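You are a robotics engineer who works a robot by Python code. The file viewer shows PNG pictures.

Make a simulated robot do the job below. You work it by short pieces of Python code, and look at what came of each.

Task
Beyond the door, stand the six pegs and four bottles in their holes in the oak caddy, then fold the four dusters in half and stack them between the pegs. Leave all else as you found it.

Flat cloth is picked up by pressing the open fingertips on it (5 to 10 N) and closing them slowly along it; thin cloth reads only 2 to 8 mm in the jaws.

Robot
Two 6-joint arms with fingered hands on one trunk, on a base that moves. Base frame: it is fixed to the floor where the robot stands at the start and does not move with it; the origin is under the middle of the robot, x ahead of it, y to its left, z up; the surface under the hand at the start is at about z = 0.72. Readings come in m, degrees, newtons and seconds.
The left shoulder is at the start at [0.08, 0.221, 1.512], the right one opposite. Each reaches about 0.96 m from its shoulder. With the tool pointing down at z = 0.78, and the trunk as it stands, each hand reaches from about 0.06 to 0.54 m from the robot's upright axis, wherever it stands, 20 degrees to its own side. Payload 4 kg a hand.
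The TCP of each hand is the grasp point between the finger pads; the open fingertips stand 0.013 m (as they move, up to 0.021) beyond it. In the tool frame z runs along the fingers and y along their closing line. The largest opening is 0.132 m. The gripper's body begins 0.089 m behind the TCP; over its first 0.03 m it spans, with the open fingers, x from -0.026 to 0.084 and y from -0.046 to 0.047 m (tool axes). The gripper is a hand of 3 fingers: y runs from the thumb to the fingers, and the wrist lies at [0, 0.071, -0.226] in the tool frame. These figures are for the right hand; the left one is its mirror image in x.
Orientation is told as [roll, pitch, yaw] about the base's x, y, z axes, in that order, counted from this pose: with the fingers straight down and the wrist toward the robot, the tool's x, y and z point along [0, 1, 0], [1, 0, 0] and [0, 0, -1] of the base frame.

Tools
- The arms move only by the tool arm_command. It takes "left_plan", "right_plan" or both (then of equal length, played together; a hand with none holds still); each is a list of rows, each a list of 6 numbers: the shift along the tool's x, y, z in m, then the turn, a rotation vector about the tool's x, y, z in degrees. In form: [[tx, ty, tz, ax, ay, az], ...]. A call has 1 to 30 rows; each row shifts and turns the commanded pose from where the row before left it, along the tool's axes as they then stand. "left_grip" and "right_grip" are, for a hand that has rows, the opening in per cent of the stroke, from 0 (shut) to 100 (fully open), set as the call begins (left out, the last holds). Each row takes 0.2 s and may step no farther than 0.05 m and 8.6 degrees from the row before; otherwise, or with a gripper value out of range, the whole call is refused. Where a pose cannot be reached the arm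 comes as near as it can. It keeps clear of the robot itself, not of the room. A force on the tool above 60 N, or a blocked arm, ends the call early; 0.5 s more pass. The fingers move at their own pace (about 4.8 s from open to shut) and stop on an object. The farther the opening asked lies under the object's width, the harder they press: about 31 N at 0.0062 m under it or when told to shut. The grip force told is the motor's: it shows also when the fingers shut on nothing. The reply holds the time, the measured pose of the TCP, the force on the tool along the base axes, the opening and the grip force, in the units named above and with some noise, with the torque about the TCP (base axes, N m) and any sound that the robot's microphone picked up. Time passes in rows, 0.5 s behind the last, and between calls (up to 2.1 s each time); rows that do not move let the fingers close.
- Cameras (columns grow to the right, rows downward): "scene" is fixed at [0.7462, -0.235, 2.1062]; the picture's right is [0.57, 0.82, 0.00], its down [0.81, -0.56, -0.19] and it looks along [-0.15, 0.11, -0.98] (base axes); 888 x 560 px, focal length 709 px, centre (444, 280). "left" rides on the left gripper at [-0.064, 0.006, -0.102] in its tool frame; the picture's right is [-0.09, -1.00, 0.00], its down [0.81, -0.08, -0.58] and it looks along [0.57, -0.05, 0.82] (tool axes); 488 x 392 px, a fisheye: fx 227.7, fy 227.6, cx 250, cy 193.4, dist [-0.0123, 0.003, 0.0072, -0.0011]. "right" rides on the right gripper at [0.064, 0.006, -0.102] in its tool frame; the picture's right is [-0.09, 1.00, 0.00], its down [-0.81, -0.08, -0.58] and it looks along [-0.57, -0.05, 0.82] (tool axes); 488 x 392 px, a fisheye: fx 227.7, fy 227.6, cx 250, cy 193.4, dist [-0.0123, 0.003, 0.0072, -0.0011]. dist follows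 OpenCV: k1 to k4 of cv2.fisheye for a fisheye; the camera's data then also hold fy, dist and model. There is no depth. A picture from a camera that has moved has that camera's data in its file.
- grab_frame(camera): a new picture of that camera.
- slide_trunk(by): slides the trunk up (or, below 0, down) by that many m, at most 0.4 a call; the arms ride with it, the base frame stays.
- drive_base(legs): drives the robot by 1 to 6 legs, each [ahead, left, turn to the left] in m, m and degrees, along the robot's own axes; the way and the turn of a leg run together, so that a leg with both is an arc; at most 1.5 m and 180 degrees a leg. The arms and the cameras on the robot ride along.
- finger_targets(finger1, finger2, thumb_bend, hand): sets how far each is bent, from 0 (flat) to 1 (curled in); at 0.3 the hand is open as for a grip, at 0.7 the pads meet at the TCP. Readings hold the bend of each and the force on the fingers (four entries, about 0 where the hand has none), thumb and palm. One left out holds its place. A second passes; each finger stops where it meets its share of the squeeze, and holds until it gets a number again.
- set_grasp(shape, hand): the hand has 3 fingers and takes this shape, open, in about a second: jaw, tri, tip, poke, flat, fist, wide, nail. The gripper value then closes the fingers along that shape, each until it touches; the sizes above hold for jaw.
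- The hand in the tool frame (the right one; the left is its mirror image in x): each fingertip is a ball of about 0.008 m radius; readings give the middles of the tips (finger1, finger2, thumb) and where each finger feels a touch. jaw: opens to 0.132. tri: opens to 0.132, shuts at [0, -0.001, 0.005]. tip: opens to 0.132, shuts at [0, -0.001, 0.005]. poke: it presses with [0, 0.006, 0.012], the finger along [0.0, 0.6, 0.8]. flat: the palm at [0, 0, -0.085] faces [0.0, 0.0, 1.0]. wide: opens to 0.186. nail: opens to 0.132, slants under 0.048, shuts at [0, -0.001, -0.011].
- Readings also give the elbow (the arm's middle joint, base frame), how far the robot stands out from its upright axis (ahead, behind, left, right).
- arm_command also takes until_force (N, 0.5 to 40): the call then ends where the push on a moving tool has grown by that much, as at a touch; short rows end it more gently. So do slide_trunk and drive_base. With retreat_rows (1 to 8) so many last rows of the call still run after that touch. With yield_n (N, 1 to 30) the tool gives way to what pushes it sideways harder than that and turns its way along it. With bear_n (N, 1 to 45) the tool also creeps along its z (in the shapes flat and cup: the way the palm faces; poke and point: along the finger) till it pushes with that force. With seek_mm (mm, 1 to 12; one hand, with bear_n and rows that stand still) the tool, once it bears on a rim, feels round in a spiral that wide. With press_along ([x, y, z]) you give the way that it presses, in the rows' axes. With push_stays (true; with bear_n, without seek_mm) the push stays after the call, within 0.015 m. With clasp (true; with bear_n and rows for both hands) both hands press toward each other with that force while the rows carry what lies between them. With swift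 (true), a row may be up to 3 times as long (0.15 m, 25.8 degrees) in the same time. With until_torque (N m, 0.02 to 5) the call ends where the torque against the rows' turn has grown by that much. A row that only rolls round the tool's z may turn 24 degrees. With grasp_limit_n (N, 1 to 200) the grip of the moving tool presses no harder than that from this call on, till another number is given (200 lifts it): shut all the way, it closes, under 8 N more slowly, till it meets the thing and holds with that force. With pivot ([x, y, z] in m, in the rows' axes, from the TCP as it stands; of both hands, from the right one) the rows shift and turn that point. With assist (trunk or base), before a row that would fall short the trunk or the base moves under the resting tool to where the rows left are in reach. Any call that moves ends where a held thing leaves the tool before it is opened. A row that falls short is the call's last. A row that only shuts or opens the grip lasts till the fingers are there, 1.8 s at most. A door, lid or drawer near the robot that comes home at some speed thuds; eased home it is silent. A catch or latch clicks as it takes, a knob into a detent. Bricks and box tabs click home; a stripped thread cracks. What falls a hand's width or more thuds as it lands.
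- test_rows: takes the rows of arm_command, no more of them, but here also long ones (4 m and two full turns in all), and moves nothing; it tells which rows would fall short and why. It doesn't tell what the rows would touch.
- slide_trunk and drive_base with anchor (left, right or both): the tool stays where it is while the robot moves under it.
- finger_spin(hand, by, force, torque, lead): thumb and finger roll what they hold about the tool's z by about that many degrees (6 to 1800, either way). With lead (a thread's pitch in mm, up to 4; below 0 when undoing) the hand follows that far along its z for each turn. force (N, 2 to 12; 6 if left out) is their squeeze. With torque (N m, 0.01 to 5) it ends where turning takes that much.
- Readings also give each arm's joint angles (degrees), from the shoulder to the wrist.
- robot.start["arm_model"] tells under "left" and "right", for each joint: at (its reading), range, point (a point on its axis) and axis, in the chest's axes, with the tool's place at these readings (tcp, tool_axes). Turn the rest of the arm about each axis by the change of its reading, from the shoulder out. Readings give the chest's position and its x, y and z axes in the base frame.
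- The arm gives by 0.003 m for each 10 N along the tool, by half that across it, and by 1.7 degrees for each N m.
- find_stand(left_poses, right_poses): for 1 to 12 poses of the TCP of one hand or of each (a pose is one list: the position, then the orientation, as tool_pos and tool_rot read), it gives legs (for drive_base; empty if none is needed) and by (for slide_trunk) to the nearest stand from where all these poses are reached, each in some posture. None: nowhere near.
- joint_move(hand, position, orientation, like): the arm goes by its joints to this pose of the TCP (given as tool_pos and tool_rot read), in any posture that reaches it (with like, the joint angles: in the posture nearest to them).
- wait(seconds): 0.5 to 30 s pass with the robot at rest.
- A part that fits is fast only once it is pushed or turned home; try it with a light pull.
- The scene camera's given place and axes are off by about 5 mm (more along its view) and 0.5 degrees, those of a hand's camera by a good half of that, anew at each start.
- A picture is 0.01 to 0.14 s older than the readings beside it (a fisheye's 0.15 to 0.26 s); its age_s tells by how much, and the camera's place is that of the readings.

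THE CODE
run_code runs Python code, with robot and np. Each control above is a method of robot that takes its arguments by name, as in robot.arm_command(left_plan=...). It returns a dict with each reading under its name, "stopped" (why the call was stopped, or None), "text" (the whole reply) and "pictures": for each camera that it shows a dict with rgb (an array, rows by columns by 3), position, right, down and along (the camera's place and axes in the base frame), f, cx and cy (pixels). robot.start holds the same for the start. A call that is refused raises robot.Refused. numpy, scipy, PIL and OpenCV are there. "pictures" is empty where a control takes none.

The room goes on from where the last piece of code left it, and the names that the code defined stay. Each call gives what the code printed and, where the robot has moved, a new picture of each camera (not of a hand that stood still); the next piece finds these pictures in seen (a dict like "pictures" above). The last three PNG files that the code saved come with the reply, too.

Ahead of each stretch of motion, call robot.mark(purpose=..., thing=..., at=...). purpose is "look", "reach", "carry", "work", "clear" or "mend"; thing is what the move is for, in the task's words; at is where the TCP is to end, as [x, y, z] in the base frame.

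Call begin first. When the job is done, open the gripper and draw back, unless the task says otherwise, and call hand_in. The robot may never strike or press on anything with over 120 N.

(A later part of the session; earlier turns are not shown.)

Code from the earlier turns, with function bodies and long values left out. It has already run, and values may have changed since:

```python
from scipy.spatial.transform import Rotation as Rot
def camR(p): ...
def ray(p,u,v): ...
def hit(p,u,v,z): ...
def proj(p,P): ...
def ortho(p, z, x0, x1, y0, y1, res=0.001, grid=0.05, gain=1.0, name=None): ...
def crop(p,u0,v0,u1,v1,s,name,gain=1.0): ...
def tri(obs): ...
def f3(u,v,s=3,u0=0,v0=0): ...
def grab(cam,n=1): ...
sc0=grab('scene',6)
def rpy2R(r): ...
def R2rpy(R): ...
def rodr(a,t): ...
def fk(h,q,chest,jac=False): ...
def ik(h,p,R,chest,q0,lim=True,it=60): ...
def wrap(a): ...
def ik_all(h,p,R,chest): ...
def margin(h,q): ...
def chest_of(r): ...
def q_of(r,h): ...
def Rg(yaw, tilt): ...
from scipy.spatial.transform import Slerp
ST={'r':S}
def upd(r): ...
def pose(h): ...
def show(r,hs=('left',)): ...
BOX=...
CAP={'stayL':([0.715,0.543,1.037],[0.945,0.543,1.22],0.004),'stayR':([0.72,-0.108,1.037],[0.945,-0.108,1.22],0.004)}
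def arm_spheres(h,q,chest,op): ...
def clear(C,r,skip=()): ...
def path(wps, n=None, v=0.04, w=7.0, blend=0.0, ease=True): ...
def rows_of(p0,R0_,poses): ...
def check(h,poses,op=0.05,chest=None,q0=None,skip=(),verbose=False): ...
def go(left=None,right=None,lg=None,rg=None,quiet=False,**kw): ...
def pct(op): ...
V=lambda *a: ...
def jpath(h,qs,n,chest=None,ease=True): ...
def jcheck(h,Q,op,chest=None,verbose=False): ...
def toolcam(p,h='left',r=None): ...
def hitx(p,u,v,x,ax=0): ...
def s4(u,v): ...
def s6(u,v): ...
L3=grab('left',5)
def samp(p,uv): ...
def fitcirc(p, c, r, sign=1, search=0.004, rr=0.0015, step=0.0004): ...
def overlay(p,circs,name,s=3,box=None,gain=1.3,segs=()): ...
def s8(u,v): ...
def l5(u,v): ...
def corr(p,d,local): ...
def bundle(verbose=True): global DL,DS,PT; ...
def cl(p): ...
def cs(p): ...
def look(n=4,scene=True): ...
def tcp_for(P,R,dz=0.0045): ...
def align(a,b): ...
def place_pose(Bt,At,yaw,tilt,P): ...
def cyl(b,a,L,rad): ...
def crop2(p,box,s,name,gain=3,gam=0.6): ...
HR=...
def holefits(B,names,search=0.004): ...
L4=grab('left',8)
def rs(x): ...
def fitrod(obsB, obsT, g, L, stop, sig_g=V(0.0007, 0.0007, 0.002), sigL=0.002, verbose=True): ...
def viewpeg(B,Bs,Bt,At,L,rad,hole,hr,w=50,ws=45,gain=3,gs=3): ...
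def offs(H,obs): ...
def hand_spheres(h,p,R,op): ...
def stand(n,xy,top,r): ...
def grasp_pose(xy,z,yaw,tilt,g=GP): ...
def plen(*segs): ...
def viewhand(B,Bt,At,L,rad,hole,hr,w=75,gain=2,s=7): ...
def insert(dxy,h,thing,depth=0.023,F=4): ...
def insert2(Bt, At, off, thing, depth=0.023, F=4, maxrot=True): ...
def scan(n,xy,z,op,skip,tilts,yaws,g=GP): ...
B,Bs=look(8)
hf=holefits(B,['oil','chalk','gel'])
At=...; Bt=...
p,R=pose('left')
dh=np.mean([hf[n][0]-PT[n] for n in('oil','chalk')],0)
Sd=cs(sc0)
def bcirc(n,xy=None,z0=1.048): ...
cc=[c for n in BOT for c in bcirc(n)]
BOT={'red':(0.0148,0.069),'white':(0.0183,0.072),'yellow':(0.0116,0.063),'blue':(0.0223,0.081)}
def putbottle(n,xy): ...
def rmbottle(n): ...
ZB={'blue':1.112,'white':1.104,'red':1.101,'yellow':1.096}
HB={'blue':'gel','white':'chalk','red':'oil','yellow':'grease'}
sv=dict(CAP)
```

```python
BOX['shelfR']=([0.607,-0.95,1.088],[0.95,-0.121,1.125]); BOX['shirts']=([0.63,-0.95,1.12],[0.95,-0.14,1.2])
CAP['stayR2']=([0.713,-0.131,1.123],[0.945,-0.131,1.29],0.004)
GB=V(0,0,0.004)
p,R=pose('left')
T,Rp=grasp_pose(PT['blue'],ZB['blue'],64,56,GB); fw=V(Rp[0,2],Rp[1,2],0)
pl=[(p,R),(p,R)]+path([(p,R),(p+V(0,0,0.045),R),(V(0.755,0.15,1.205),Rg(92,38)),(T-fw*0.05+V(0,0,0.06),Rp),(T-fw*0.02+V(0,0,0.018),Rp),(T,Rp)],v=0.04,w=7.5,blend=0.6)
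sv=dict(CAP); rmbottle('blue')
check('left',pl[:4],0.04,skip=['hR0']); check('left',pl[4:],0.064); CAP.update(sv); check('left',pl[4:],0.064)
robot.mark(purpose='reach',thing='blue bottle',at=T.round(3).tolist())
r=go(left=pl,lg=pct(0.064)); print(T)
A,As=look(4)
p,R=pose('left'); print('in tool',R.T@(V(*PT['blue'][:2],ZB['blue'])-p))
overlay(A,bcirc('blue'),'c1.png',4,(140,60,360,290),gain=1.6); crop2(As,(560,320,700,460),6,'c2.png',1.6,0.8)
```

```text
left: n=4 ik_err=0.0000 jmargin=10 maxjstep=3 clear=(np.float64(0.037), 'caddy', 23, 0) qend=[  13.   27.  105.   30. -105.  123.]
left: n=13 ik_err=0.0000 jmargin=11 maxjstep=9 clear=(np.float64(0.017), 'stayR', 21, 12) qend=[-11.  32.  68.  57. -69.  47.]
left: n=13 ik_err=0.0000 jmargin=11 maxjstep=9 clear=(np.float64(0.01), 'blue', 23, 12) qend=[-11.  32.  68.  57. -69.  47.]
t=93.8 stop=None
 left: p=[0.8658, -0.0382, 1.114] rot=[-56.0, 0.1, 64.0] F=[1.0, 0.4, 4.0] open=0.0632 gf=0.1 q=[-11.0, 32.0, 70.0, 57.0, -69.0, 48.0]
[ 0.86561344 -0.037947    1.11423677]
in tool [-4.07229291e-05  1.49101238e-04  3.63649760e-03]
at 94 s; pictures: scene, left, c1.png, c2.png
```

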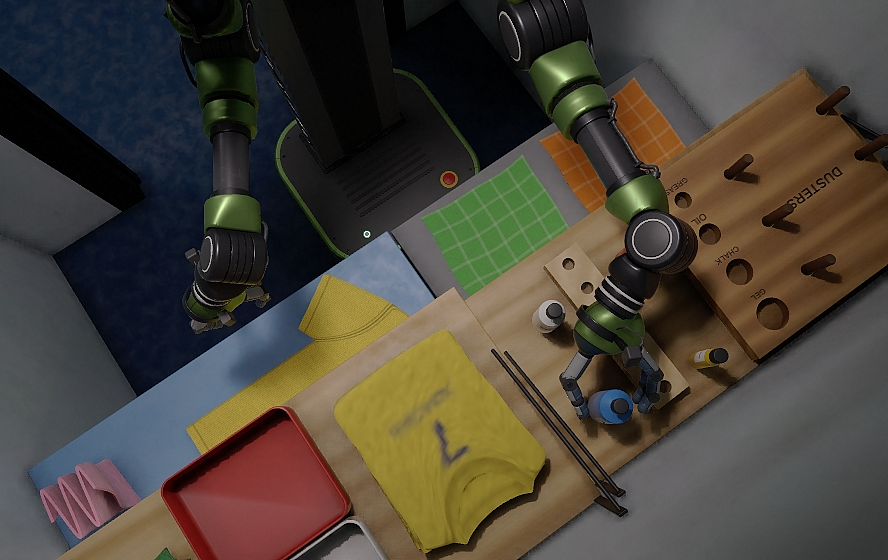

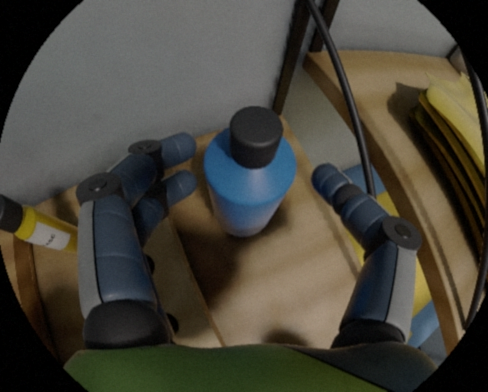

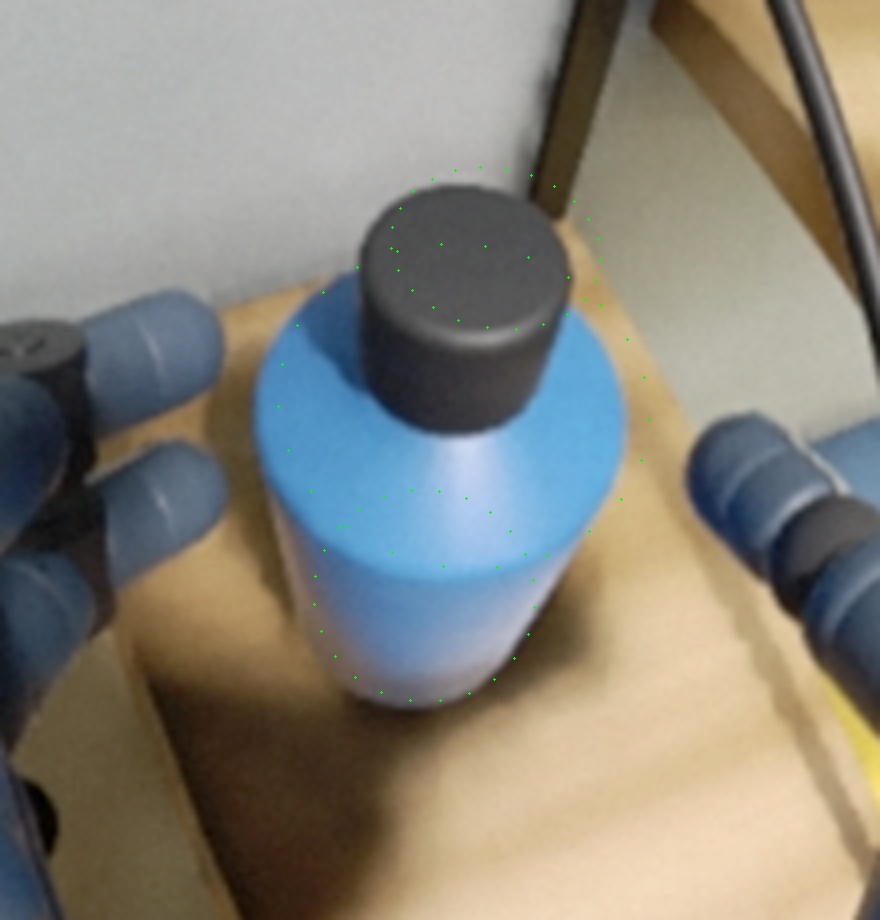

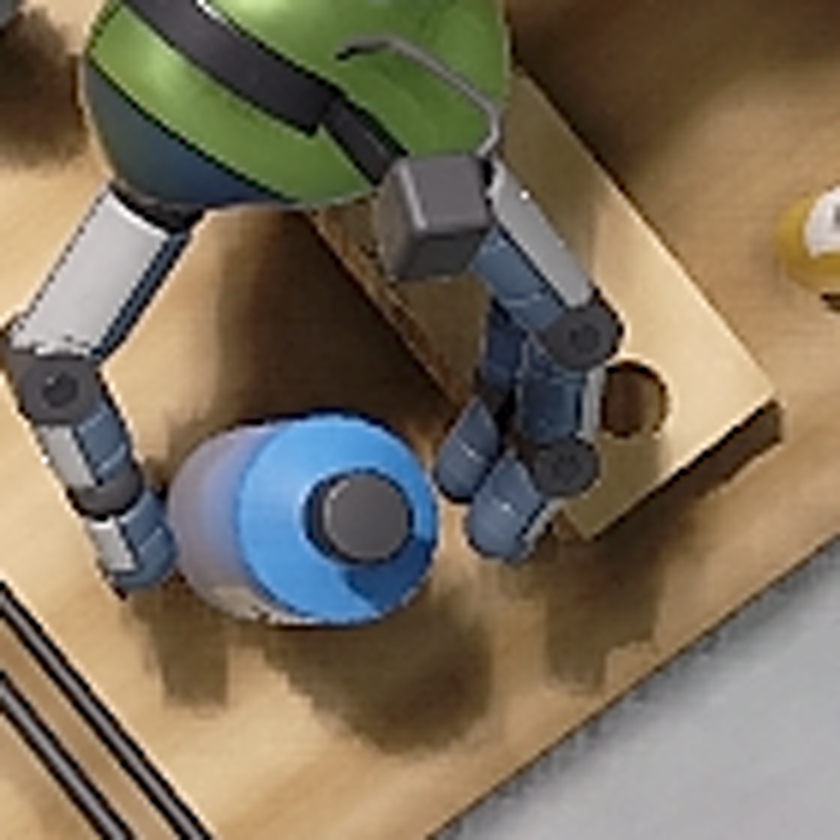

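```python
def grab_bottle(n,shift,yaw,tilt,via,F=14):
    global Bt,At
    p0,R0_=pose('left')
    r=upd(robot.arm_command(left_plan=[list(shift)+[0,0,0]]+[[0]*6]*5,left_grip=0,grasp_limit_n=F)); show(r); print(r.get('left_touch'),r['left_finger forces'])
    assert r['left_finger_force']>6 and len(r['left_touch'])>=3 and abs(r['left_opening']-2*BOT[n][0])<0.007
    rmbottle(n); p,R=pose('left')
    tc_=np.array(r['left_touch']); yc=((tc_[0,1]+tc_[1,1])/2+tc_[2,1])/2
    At=R.T@V(0,0,1); Bt=V(0,yc,0.004)-At*((p+R@V(0,0,0.004))[2]-1.048)
    Tp,Rq=place_pose(Bt,At,yaw,tilt,PT[HB[n]]+V(0,0,0.011))
    Rm=Slerp([0,1],Rot.from_matrix([R,Rq]))
    wp=[(p,R),(p+V(0,0,0.03),R)]+[(V(*f)-Rm(s).as_matrix()@Bt,Rm(s).as_matrix()) for f,s in via]+[(Tp,Rq)]
    pl=path(wp,v=0.038,blend=0.6); check('left',pl,2*BOT[n][0])
    feet=np.array([pp+RR@Bt for pp,RR in pl]); Cs=np.vstack([feet+V(0,0,BOT[n][0]+dz) for dz in(0,0.03)])
    print('bottle clearance',clear(Cs,np.full(len(Cs),BOT[n][0]),skip=('shelf',)),feet.round(3).tolist())
    return pl,Tp
pl,Tp=grab_bottle('blue',(0.0008,0.0024,-0.001),105,56,[((0.85,0.0,1.15),0.15),((0.86,0.12,1.155),0.6),((0.895,0.22,1.12),1.0)])
```

```text
t=95.4 stop=None
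 left: p=[0.8657, -0.0354, 1.114] rot=[-55.9, 0.0, 64.0] F=[0.0, -0.6, 3.1] open=0.041 gf=13.3 q=[-11.0, 32.0, 70.0, 57.0, -69.0, 48.0]
[[-0.0107, 0.0225, 0.0036], [0.011, 0.0226, 0.0061], [0.0004, -0.0225, 0.0037]] [6.6, 6.9, 0.1, 0.1, 14.0, 0.1]
left: n=12 ik_err=0.0000 jmargin=39 maxjstep=7 clear=(np.float64(0.028), 'stayR', 21, 0) qend=[  4.  27.  83.  38. -57.  74.]
bottle clearance (np.float64(0.010931880439824168), 'caddy', 11) [[0.869, -0.037, 1.066], [0.864, -0.027, 1.098], [0.856, -0.011, 1.128], [0.852, 0.012, 1.149], [0.854, 0.046, 1.152], [0.857, 0.081, 1.153], [0.861, 0.116, 1.153], [0.87, 0.149, 1.145], [0.881, 0.181, 1.134], [0.892, 0.211, 1.121], [0.899, 0.233, 1.097], [0.902, 0.242, 1.082]]
at 95 s; pictures: scene, left
```

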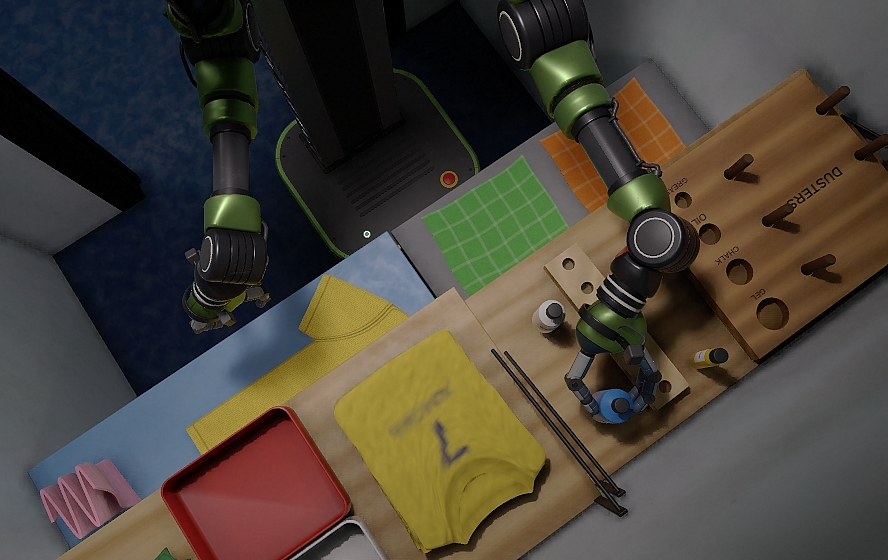

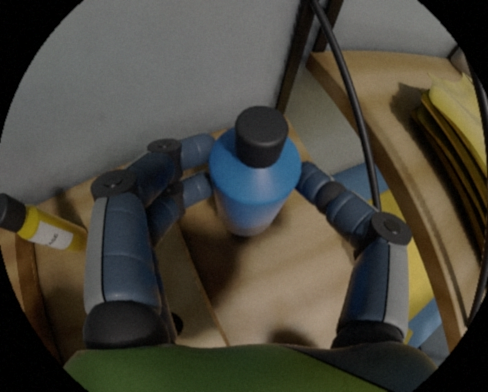

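```python
def viewbottle(n,gain=2,gs=2,box=(170,80,330,290)):
    global B,Bs
    B,Bs=look(8); p,R=pose('left'); b=p+R@Bt; a=R@At; rb,hb=BOT[n]; H=PT[n][2]-1.048; h=HB[n]
    segs=cyl(b,a,hb,rb)+cyl(b+a*H,a,0,0.0102)[:1]
    overlay(B,[(PT[h],HR[h])],'c1.png',6,box,segs=segs,gain=gain)
    u,v=proj(Bs,b+a*0.03).astype(int); overlay(Bs,[(PT[h],HR[h])],'c2.png',10,(u-48,v-45,u+48,v+45),segs=segs,gain=gs)
    print('scene box',(int(u-48),int(v-45)),'pred foot-hole',(b-PT[h]).round(4))
robot.mark(purpose='carry',thing='blue bottle (gel)',at=Tp.round(3).tolist())
r=go(left=pl); print(r.get('left_touch'))
viewbottle('blue')
```

```text
t=99.0 stop=None
 left: p=[0.8985, 0.2416, 1.1475] rot=[-55.8, 0.1, 105.0] F=[1.1, 1.3, -0.2] open=0.0406 gf=13.8 q=[4.0, 26.0, 84.0, 38.0, -57.0, 74.0]
[[-0.0109, 0.0218, 0.0047], [0.0111, 0.0222, 0.0055], [0.0007, -0.0236, 0.0044]]
scene box (737, 264) pred foot-hole [-0.0002  0.0001  0.0106]
at 99 s; pictures: scene, left, c1.png, c2.png
```

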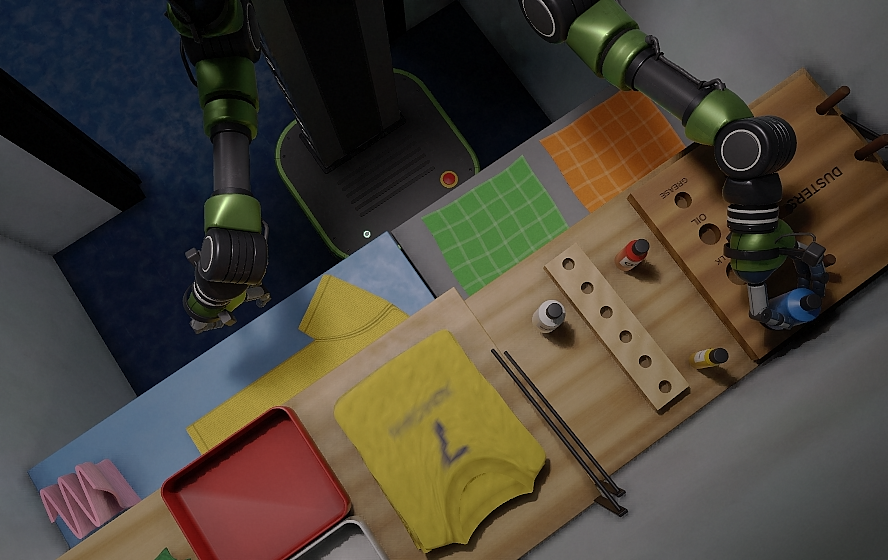

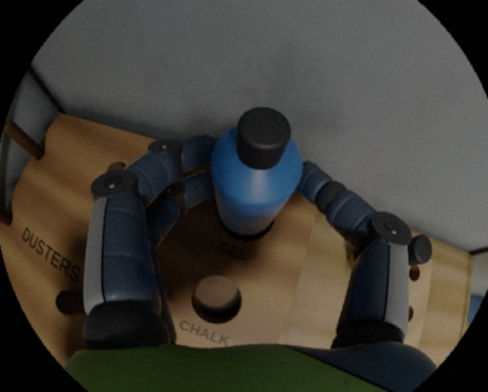

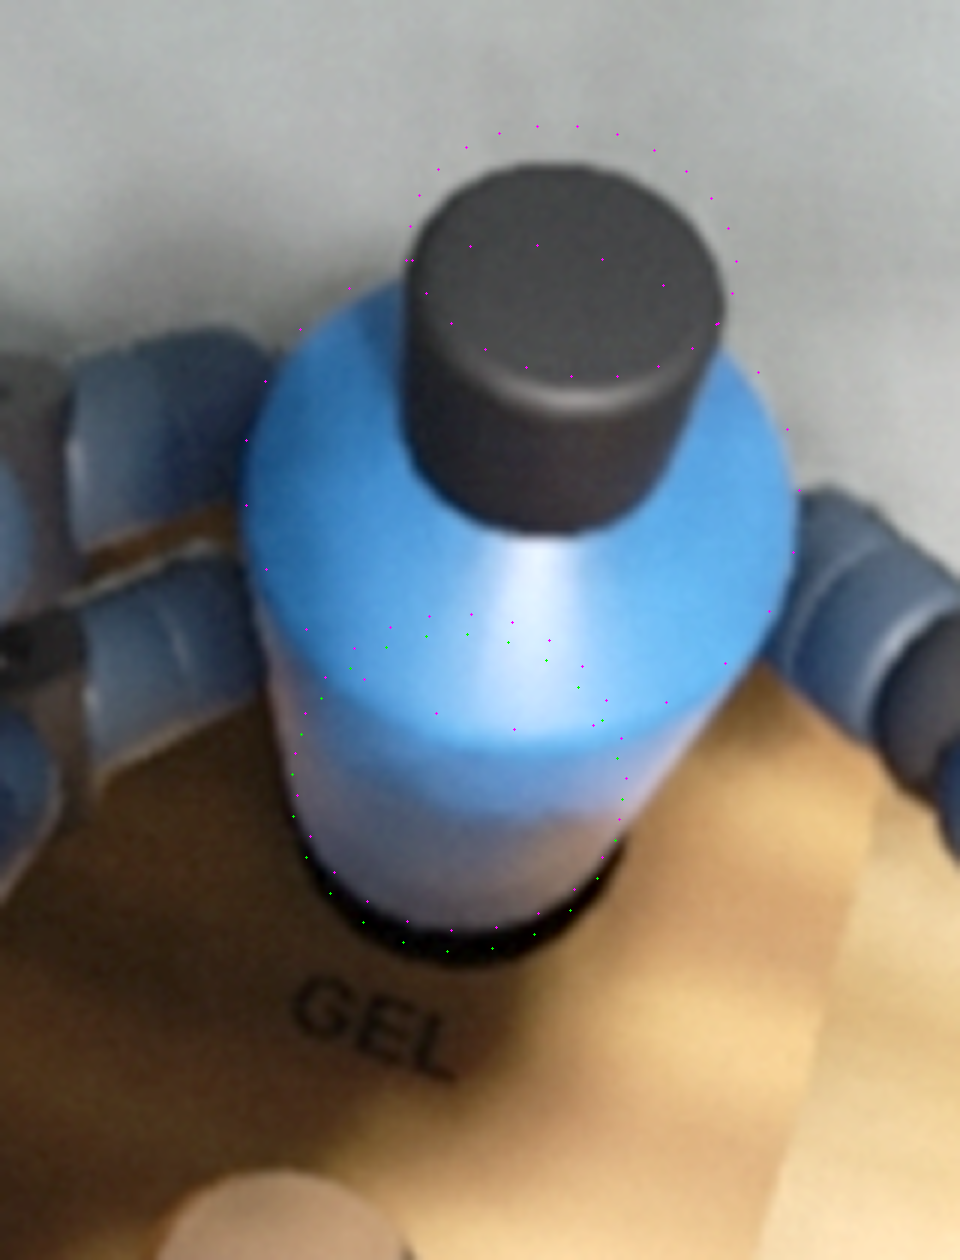

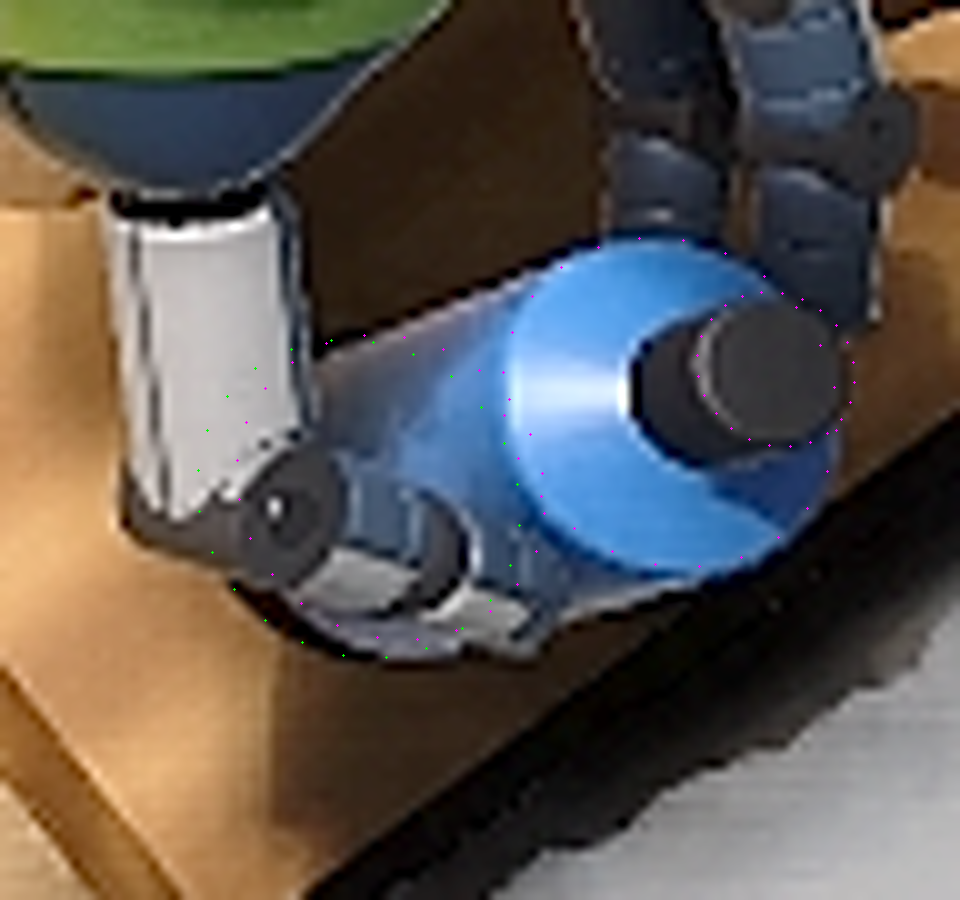

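```python
holefits(B,['chalk'])
r=insert((-0.0022,-0.0003),0.0106,'blue bottle (gel)')
B=look(3,False); crop2(B,(150,80,350,290),4,'c1.png',2.2,0.7)
```

```text
chalk d [-2.1 -1.3  0. ] r 19.3 q 0.45
t=101.2 stop=stopped in row 8 (left hand): the force on the tool changed by as much as was asked; the commanded pose now lies on the row's line, as far along as the tool got
 left: p=[0.8965, 0.2409, 1.1217] rot=[-55.8, 0.1, 105.0] F=[1.8, 1.9, 2.9] open=0.0406 gf=14.4 q=[4.0, 25.0, 82.0, 40.0, -54.0, 71.0]
depth in hole 0.0152 [[-0.0104, 0.0222, 0.0039], [0.0116, 0.0222, 0.0065], [0.0002, -0.0233, 0.0032]]
at 101 s; pictures: scene, left, c1.png
```

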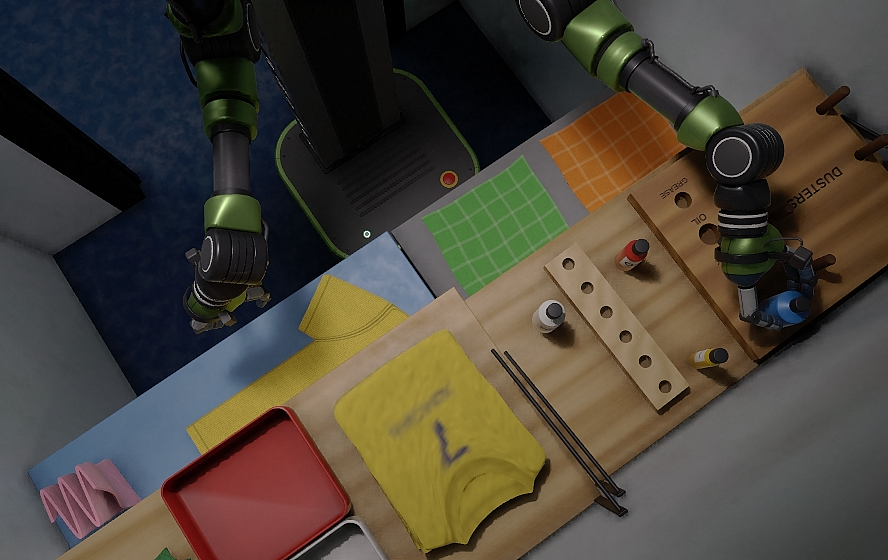

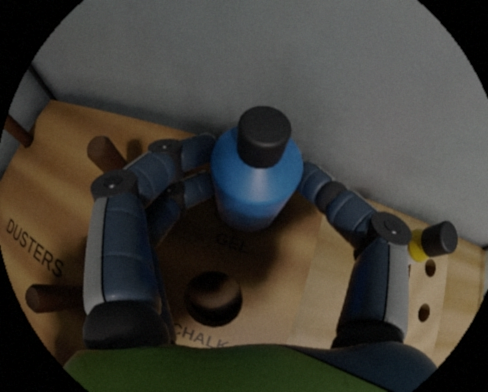

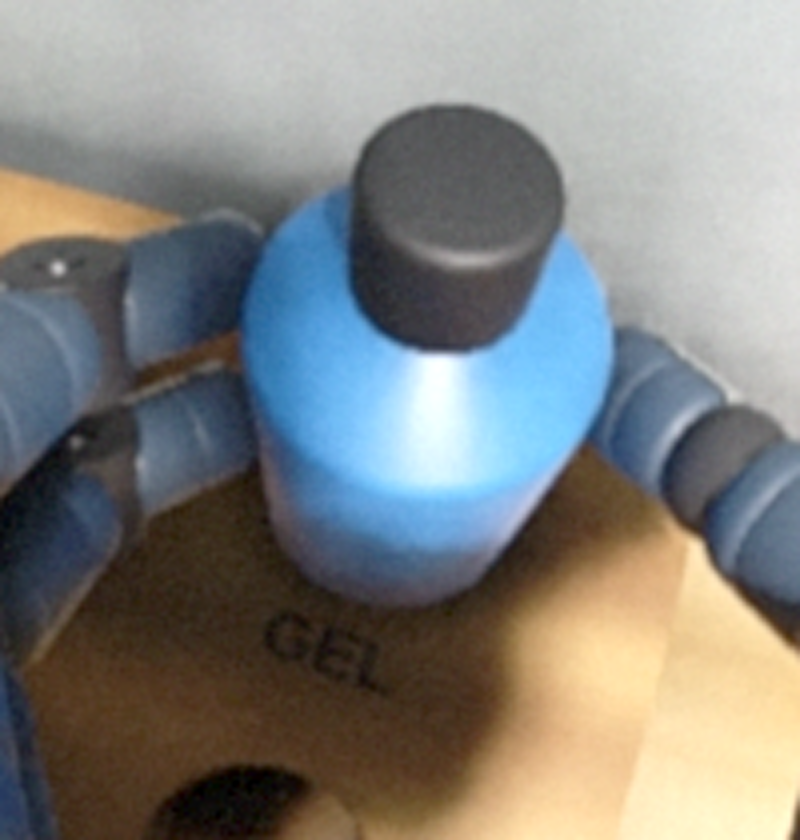

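```python
C4=cl(L4)
for cam,nm,n,s,w in((Sd,'c1.png','gel',20,24),(C4,'c2.png','gel',14,34)):
    c=fitcirc(cam,PT[n],HR[n],1,search=0.003)[0] if cam is Sd else PT[n]
    u,v=proj(cam,c).astype(int)
    overlay(cam,[(c,0.0238),(c-V(0,0,0.015),0.0238)],nm,s,(u-w,v-w,u+w,v+w),gain=2.2,segs=cyl(c-V(0,0,0.0215),V(0,0,1),0,0.0238)[:1])
```

```text
at 101 s; pictures: c1.png, c2.png
```

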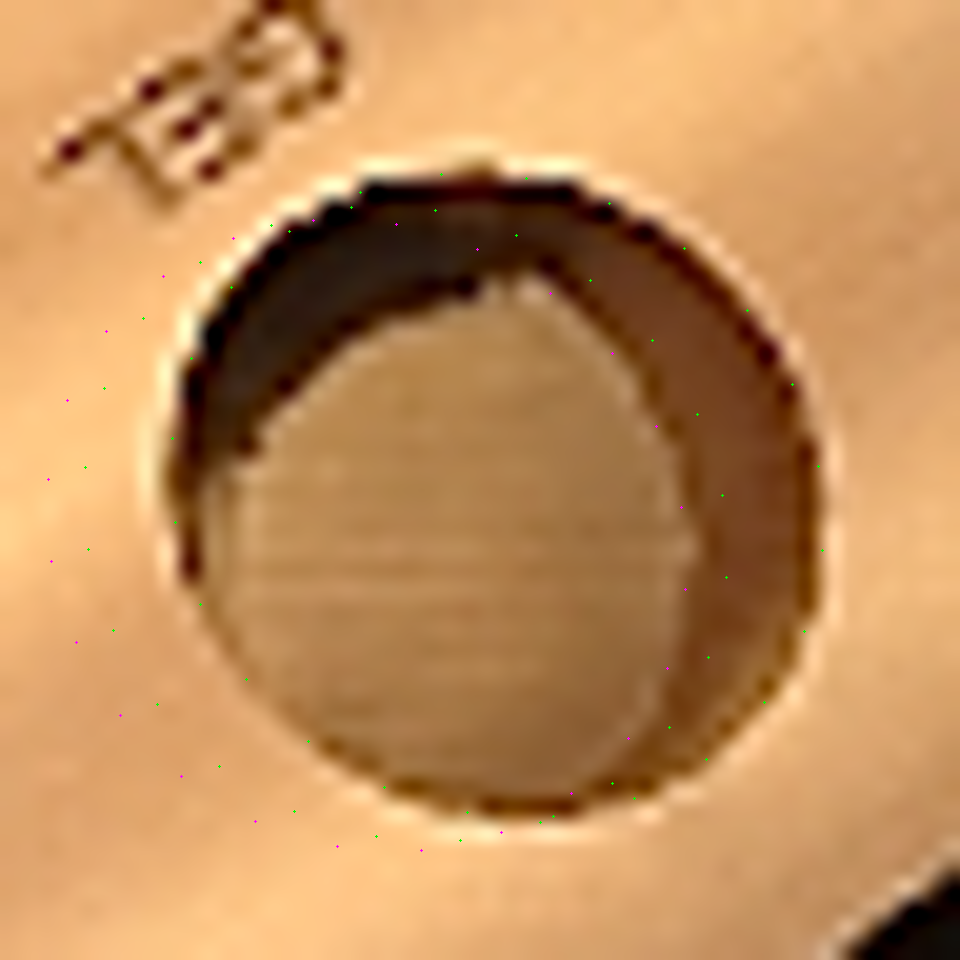

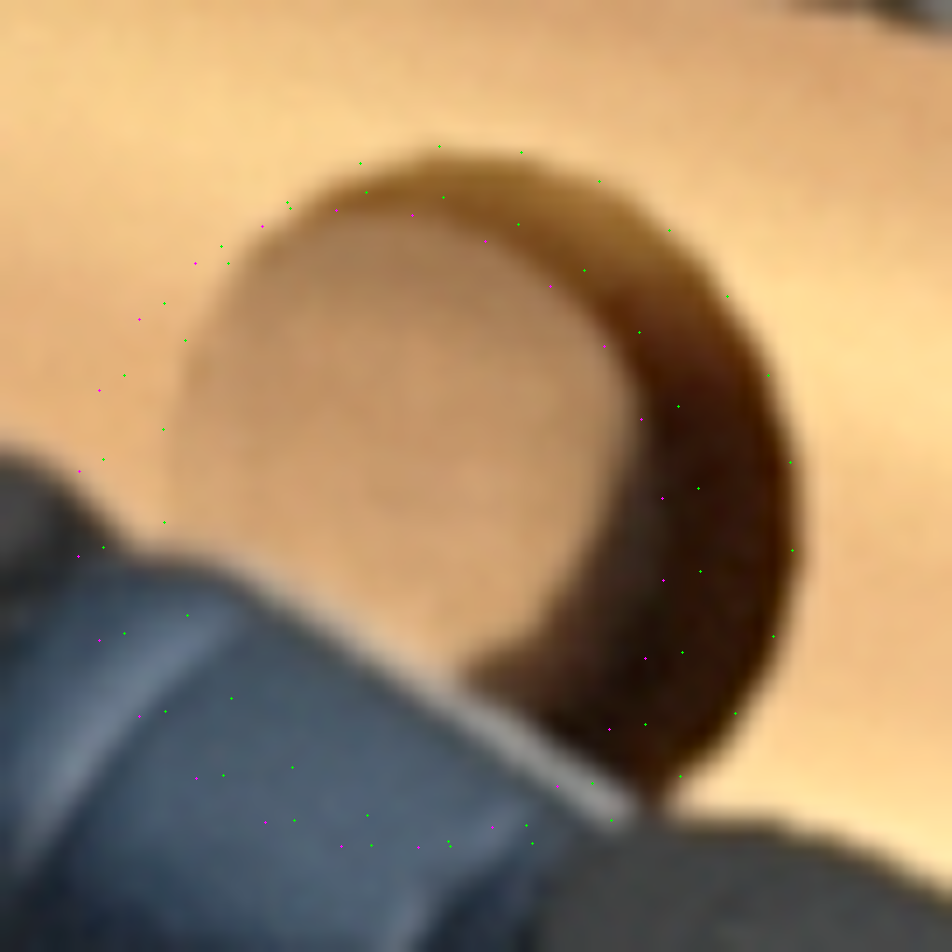

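```python
p,R=pose('left'); p1=p+V(0.0009,0.0006,0)
pl=[(p1-V(0,0,z),R) for z in(0.0005,0.003,0.006,0.009)]
r=go(left=pl,until_force=5); print(r.get('left_touch'),r['left_moment'])
B=look(3,False); crop2(B,(150,80,350,290),4,'c1.png',2.2,0.7)
```

```text
t=102.6 stop=stopped in row 4 (left hand): the force on the tool changed by as much as was asked; the commanded pose now lies on the row's line, as far along as the tool got
 left: p=[0.8972, 0.2416, 1.1216] rot=[-55.8, 0.1, 105.0] F=[1.4, 1.4, 3.5] open=0.0406 gf=14.2 q=[5.0, 25.0, 82.0, 40.0, -54.0, 71.0]
[[-0.0104, 0.0219, 0.0038], [0.0113, 0.0217, 0.0057], [0.0, -0.0229, 0.0042]] [-0.1, 0.26, -0.22]
at 103 s; pictures: scene, c1.png
```

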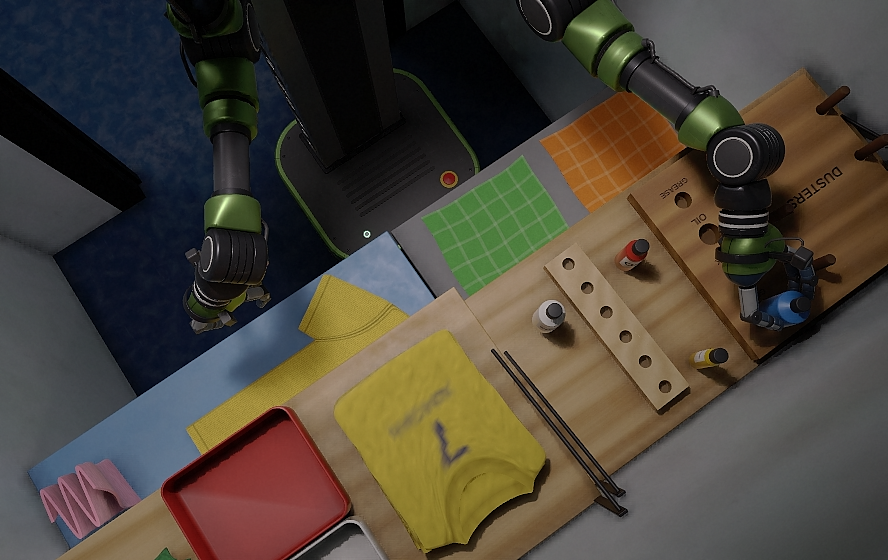

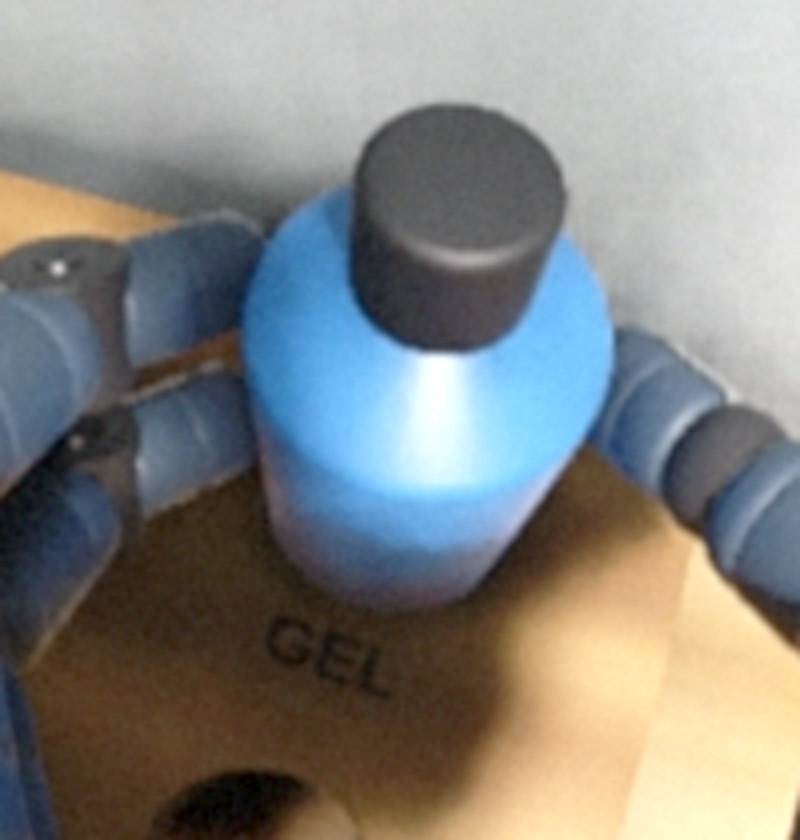

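```python
ZS=1.042
BOT={k:(v[0],v[1]+0.006) for k,v in BOT.items()}
def putbottle(n,xy,dz=0):
    rb,hb=BOT[n]; CAP[n]=([xy[0],xy[1],1.05],[xy[0],xy[1],ZS+dz+hb-0.004],rb); CAP[n+'cap']=([xy[0],xy[1],1.1],[xy[0],xy[1],PT[n][2]+dz-0.005],0.0115)
def bcirc(n,xy=None,z0=ZS):
    rb,hb=BOT[n]; xy=PT[n][:2] if xy is None else xy; H=PT[n][2]-ZS
    return [(V(*xy,z0),rb),(V(*xy,z0+hb),rb),(V(*xy,z0+H),0.0102)]
def grab_bottle(n,shift,yaw,tilt,via,F=14):
    global Bt,At
    r=upd(robot.arm_command(left_plan=[list(shift)+[0,0,0]]+[[0]*6]*5,left_grip=0,grasp_limit_n=F)); show(r); print(r.get('left_touch'),r['left_finger forces'])
    assert r['left_finger_force']>6 and len(r['left_touch'])>=3 and abs(r['left_opening']-2*BOT[n][0])<0.007
    rmbottle(n); p,R=pose('left')
    tc_=np.array(r['left_touch']); yc=((tc_[0,1]+tc_[1,1])/2+tc_[2,1])/2
    At=R.T@V(0,0,1); Bt=V(0,yc,0.004)-At*((p+R@V(0,0,0.004))[2]-ZS)
    Tp,Rq=place_pose(Bt,At,yaw,tilt,PT[HB[n]]+V(0,0,0.009))
    Rm=Slerp([0,1],Rot.from_matrix([R,Rq]))
    wp=[(p,R),(p+V(0,0,0.03),R)]+[(V(*f)-Rm(s).as_matrix()@Bt,Rm(s).as_matrix()) for f,s in via]+[(Tp,Rq)]
    pl=path(wp,v=0.038,blend=0.6); check('left',pl,2*BOT[n][0])
    feet=np.array([pp+RR@Bt for pp,RR in pl]); Cs=np.vstack([feet+V(0,0,BOT[n][0]+dz) for dz in(0,0.03)])
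    c=clear(Cs,np.full(len(Cs),BOT[n][0]),skip=('shelf',)); print('bottle clearance',c,feet.round(3).tolist()); assert c[0]>0.005
    return pl,Tp
def viewbottle(n,gain=2,gs=2,box=(185,130,315,270)):
    global B,Bs
    B,Bs=look(8); p,R=pose('left'); b=p+R@Bt; a=R@At; rb,hb=BOT[n]; H=PT[n][2]-ZS; h=HB[n]
    segs=cyl(b,a,hb,rb)+cyl(b+a*H,a,0,0.0102)[:1]
    overlay(B,[(PT[h],HR[h])],'c1.png',8,box,segs=segs,gain=gain)
    u,v=proj(Bs,b+a*0.03).astype(int); overlay(Bs,[(PT[h],HR[h])],'c2.png',10,(u-48,v-45,u+48,v+45),segs=segs,gain=gs)
    print('scene box',(int(u-48),int(v-45)),'pred foot-hole',(b-PT[h]).round(4))
def to_bottle(n,yaw,tilt,via,op,oprel):
    global T
    p,R=pose('left'); back=-V(R[0,2],R[1,2],0); back/=np.linalg.norm(back)
    T,Rp=grasp_pose(PT[n],ZB[n],yaw,tilt,GB); fw=V(Rp[0,2],Rp[1,2],0)
    pl=[(p,R),(p,R)]+path([(p,R),(p+back*0.04+V(0,0,0.035),R)]+via+[(T-fw*0.045+V(0,0,0.055),Rp),(T-fw*0.018+V(0,0,0.016),Rp),(T,Rp)],v=0.04,w=7.5,blend=0.6)
    check('left',pl,op); check('left',pl[5:],op,skip=[n,n+'cap'])
    return pl
putbottle('blue',PT['gel'],0.0076)
pl=to_bottle('white',68,61,[(V(0.76,0.13,1.20),Rg(85,59))],0.058,0.058)
robot.mark(purpose='reach',thing='white bottle',at=T.round(3).tolist())
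r=go(left=pl,lg=pct(0.058)); print(T)
A,As=look(4)
p,R=pose('left'); print('in tool',R.T@(V(*PT['white'][:2],ZB['white'])-p))
overlay(A,bcirc('white'),'c1.png',4,(140,60,360,290),gain=1.2); crop2(As,(700,220,880,360),5,'c2.png',1.6,0.8)
```

```text
left: n=15 ik_err=0.0000 jmargin=30 maxjstep=8 clear=(np.float64(0.006), 'blue', 23, 0) qend=[-16.   5. 103.  52. -63.  56.]
left: n=10 ik_err=0.0000 jmargin=30 maxjstep=24 clear=(np.float64(0.019), 'redcap', 6, 4) qend=[-16.   5. 103.  52. -63.  56.]
t=107.9 stop=None
 left: p=[0.7137, -0.0312, 1.1042] rot=[-61.1, -0.1, 67.9] F=[0.3, -0.2, 3.2] open=0.0577 gf=0.0 q=[-16.0, 5.0, 104.0, 53.0, -63.0, 55.0]
[ 0.71410138 -0.03138278  1.10593924]
in tool [-1.72863907e-03 -1.25797701e-05  3.54521619e-03]
at 108 s; pictures: scene, left, c1.png, c2.png
```

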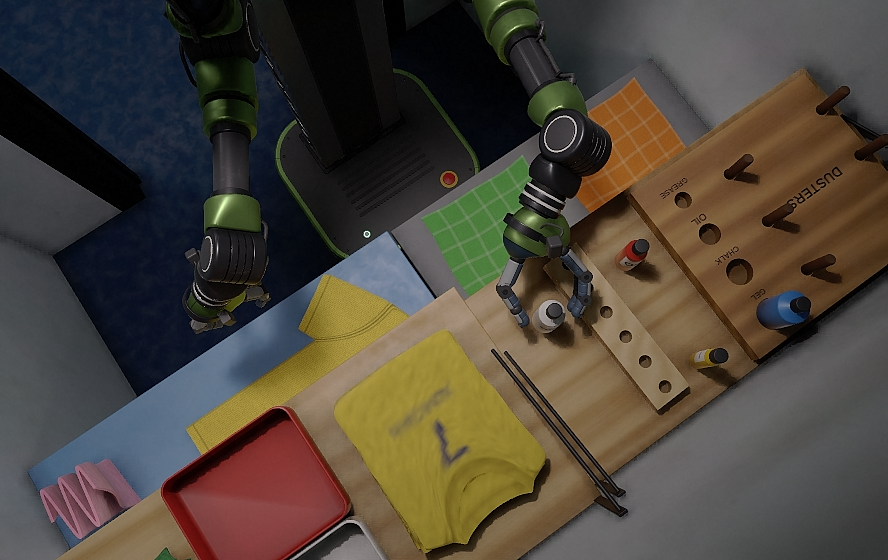

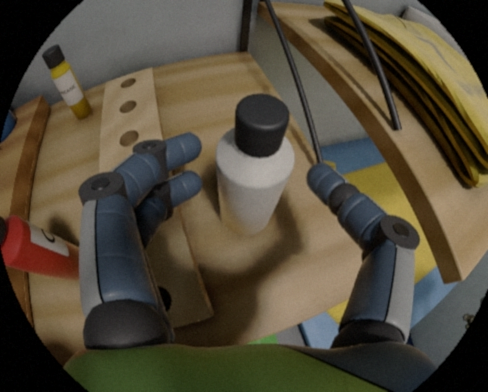

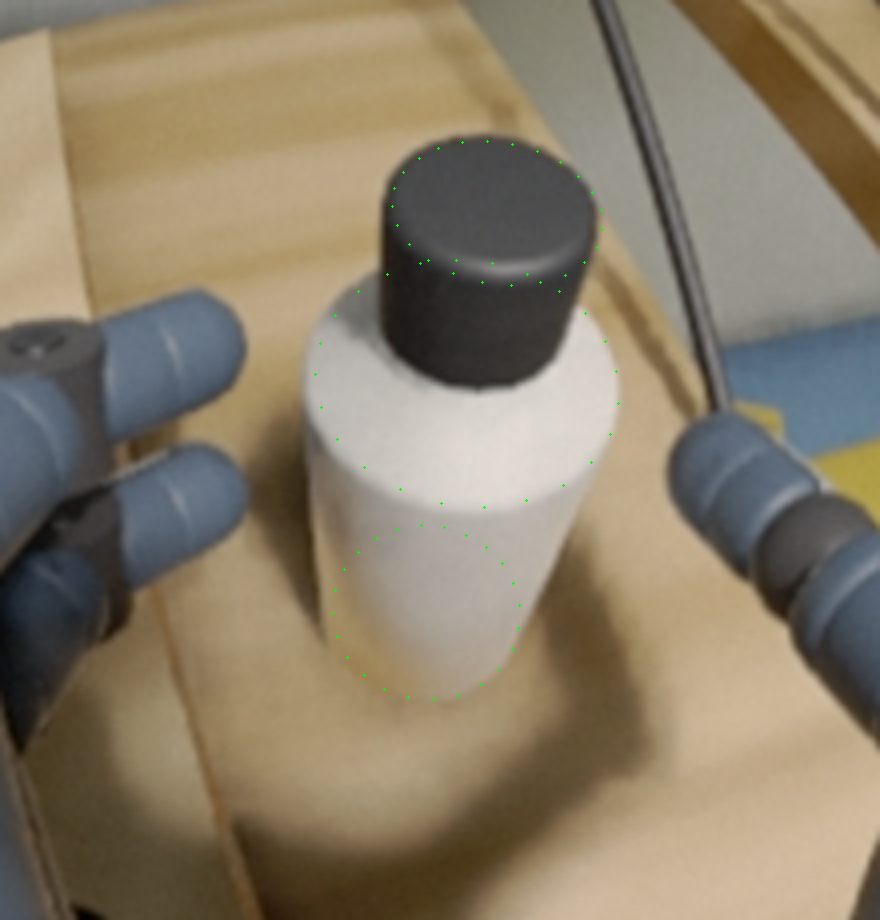

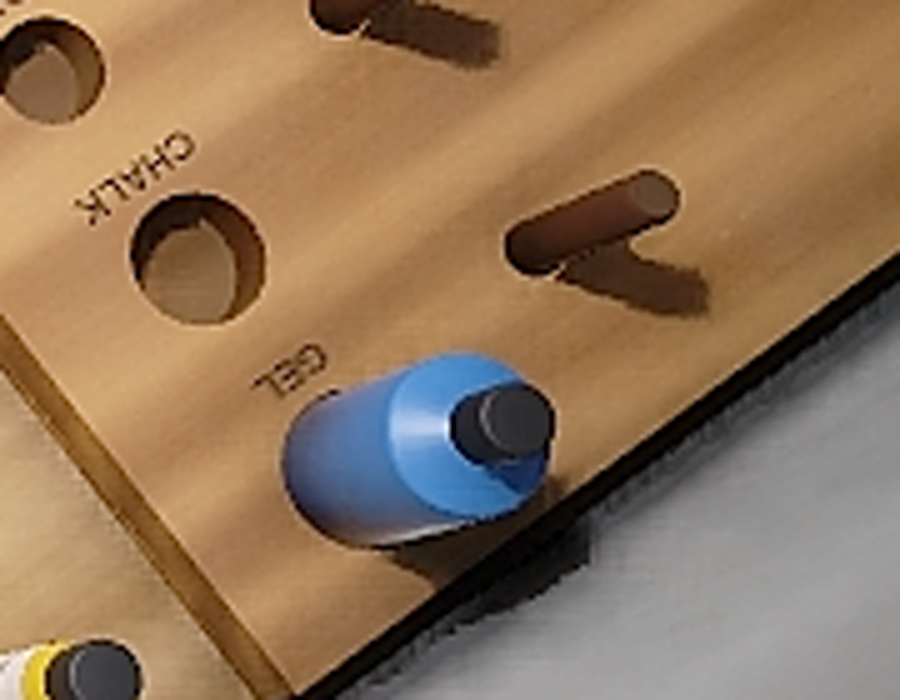

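```python
pl,Tp=grab_bottle('white',(0,0.0005,0),105,61,[((0.735,0.0,1.135),0.15),((0.785,0.12,1.145),0.6),((0.818,0.22,1.115),1.0)])
robot.mark(purpose='carry',thing='white bottle (chalk)',at=Tp.round(3).tolist())
r=go(left=pl); print(r.get('left_touch'))
viewbottle('white',gain=1.6); hf=holefits(B,['oil'])
```

```text
t=110.5 stop=None
 left: p=[0.7142, -0.0312, 1.1046] rot=[-61.1, -0.1, 67.9] F=[0.4, 0.0, 3.2] open=0.0335 gf=14.2 q=[-16.0, 5.0, 104.0, 53.0, -63.0, 55.0]
[[-0.0103, 0.0203, 0.0024], [0.0117, 0.0197, 0.0057], [0.0007, -0.0179, 0.0039]] [6.1, 7.0, 0.0, 0.0, 13.0, 0.0]
left: n=12 ik_err=0.0000 jmargin=34 maxjstep=5 clear=(np.float64(0.037), 'hR1', 4, 11) qend=[  5.  13. 100.  38. -55.  71.]
bottle clearance (np.float64(0.008858993238544093), 'caddy', 11) [[0.718, -0.031, 1.059], [0.723, -0.022, 1.091], [0.732, -0.006, 1.121], [0.743, 0.018, 1.136], [0.756, 0.05, 1.139], [0.769, 0.083, 1.142], [0.783, 0.115, 1.143], [0.794, 0.147, 1.137], [0.804, 0.179, 1.127], [0.815, 0.21, 1.116], [0.822, 0.233, 1.094], [0.825, 0.243, 1.08]]
t=113.4 stop=None
 left: p=[0.8219, 0.2414, 1.142] rot=[-60.9, 0.1, 104.9] F=[1.5, 1.5, 0.5] open=0.0328 gf=13.9 q=[5.0, 12.0, 101.0, 39.0, -56.0, 71.0]
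[[-0.0089, 0.019, 0.0025], [0.0112, 0.0188, 0.0065], [-0.0002, -0.0186, 0.0038]]
scene box (702, 220) pred foot-hole [-0.0005  0.0005  0.0085]
oil d [-0.2  1.7  0. ] r 16.0 q 0.69
at 113 s; pictures: scene, left, c1.png, c2.png
```

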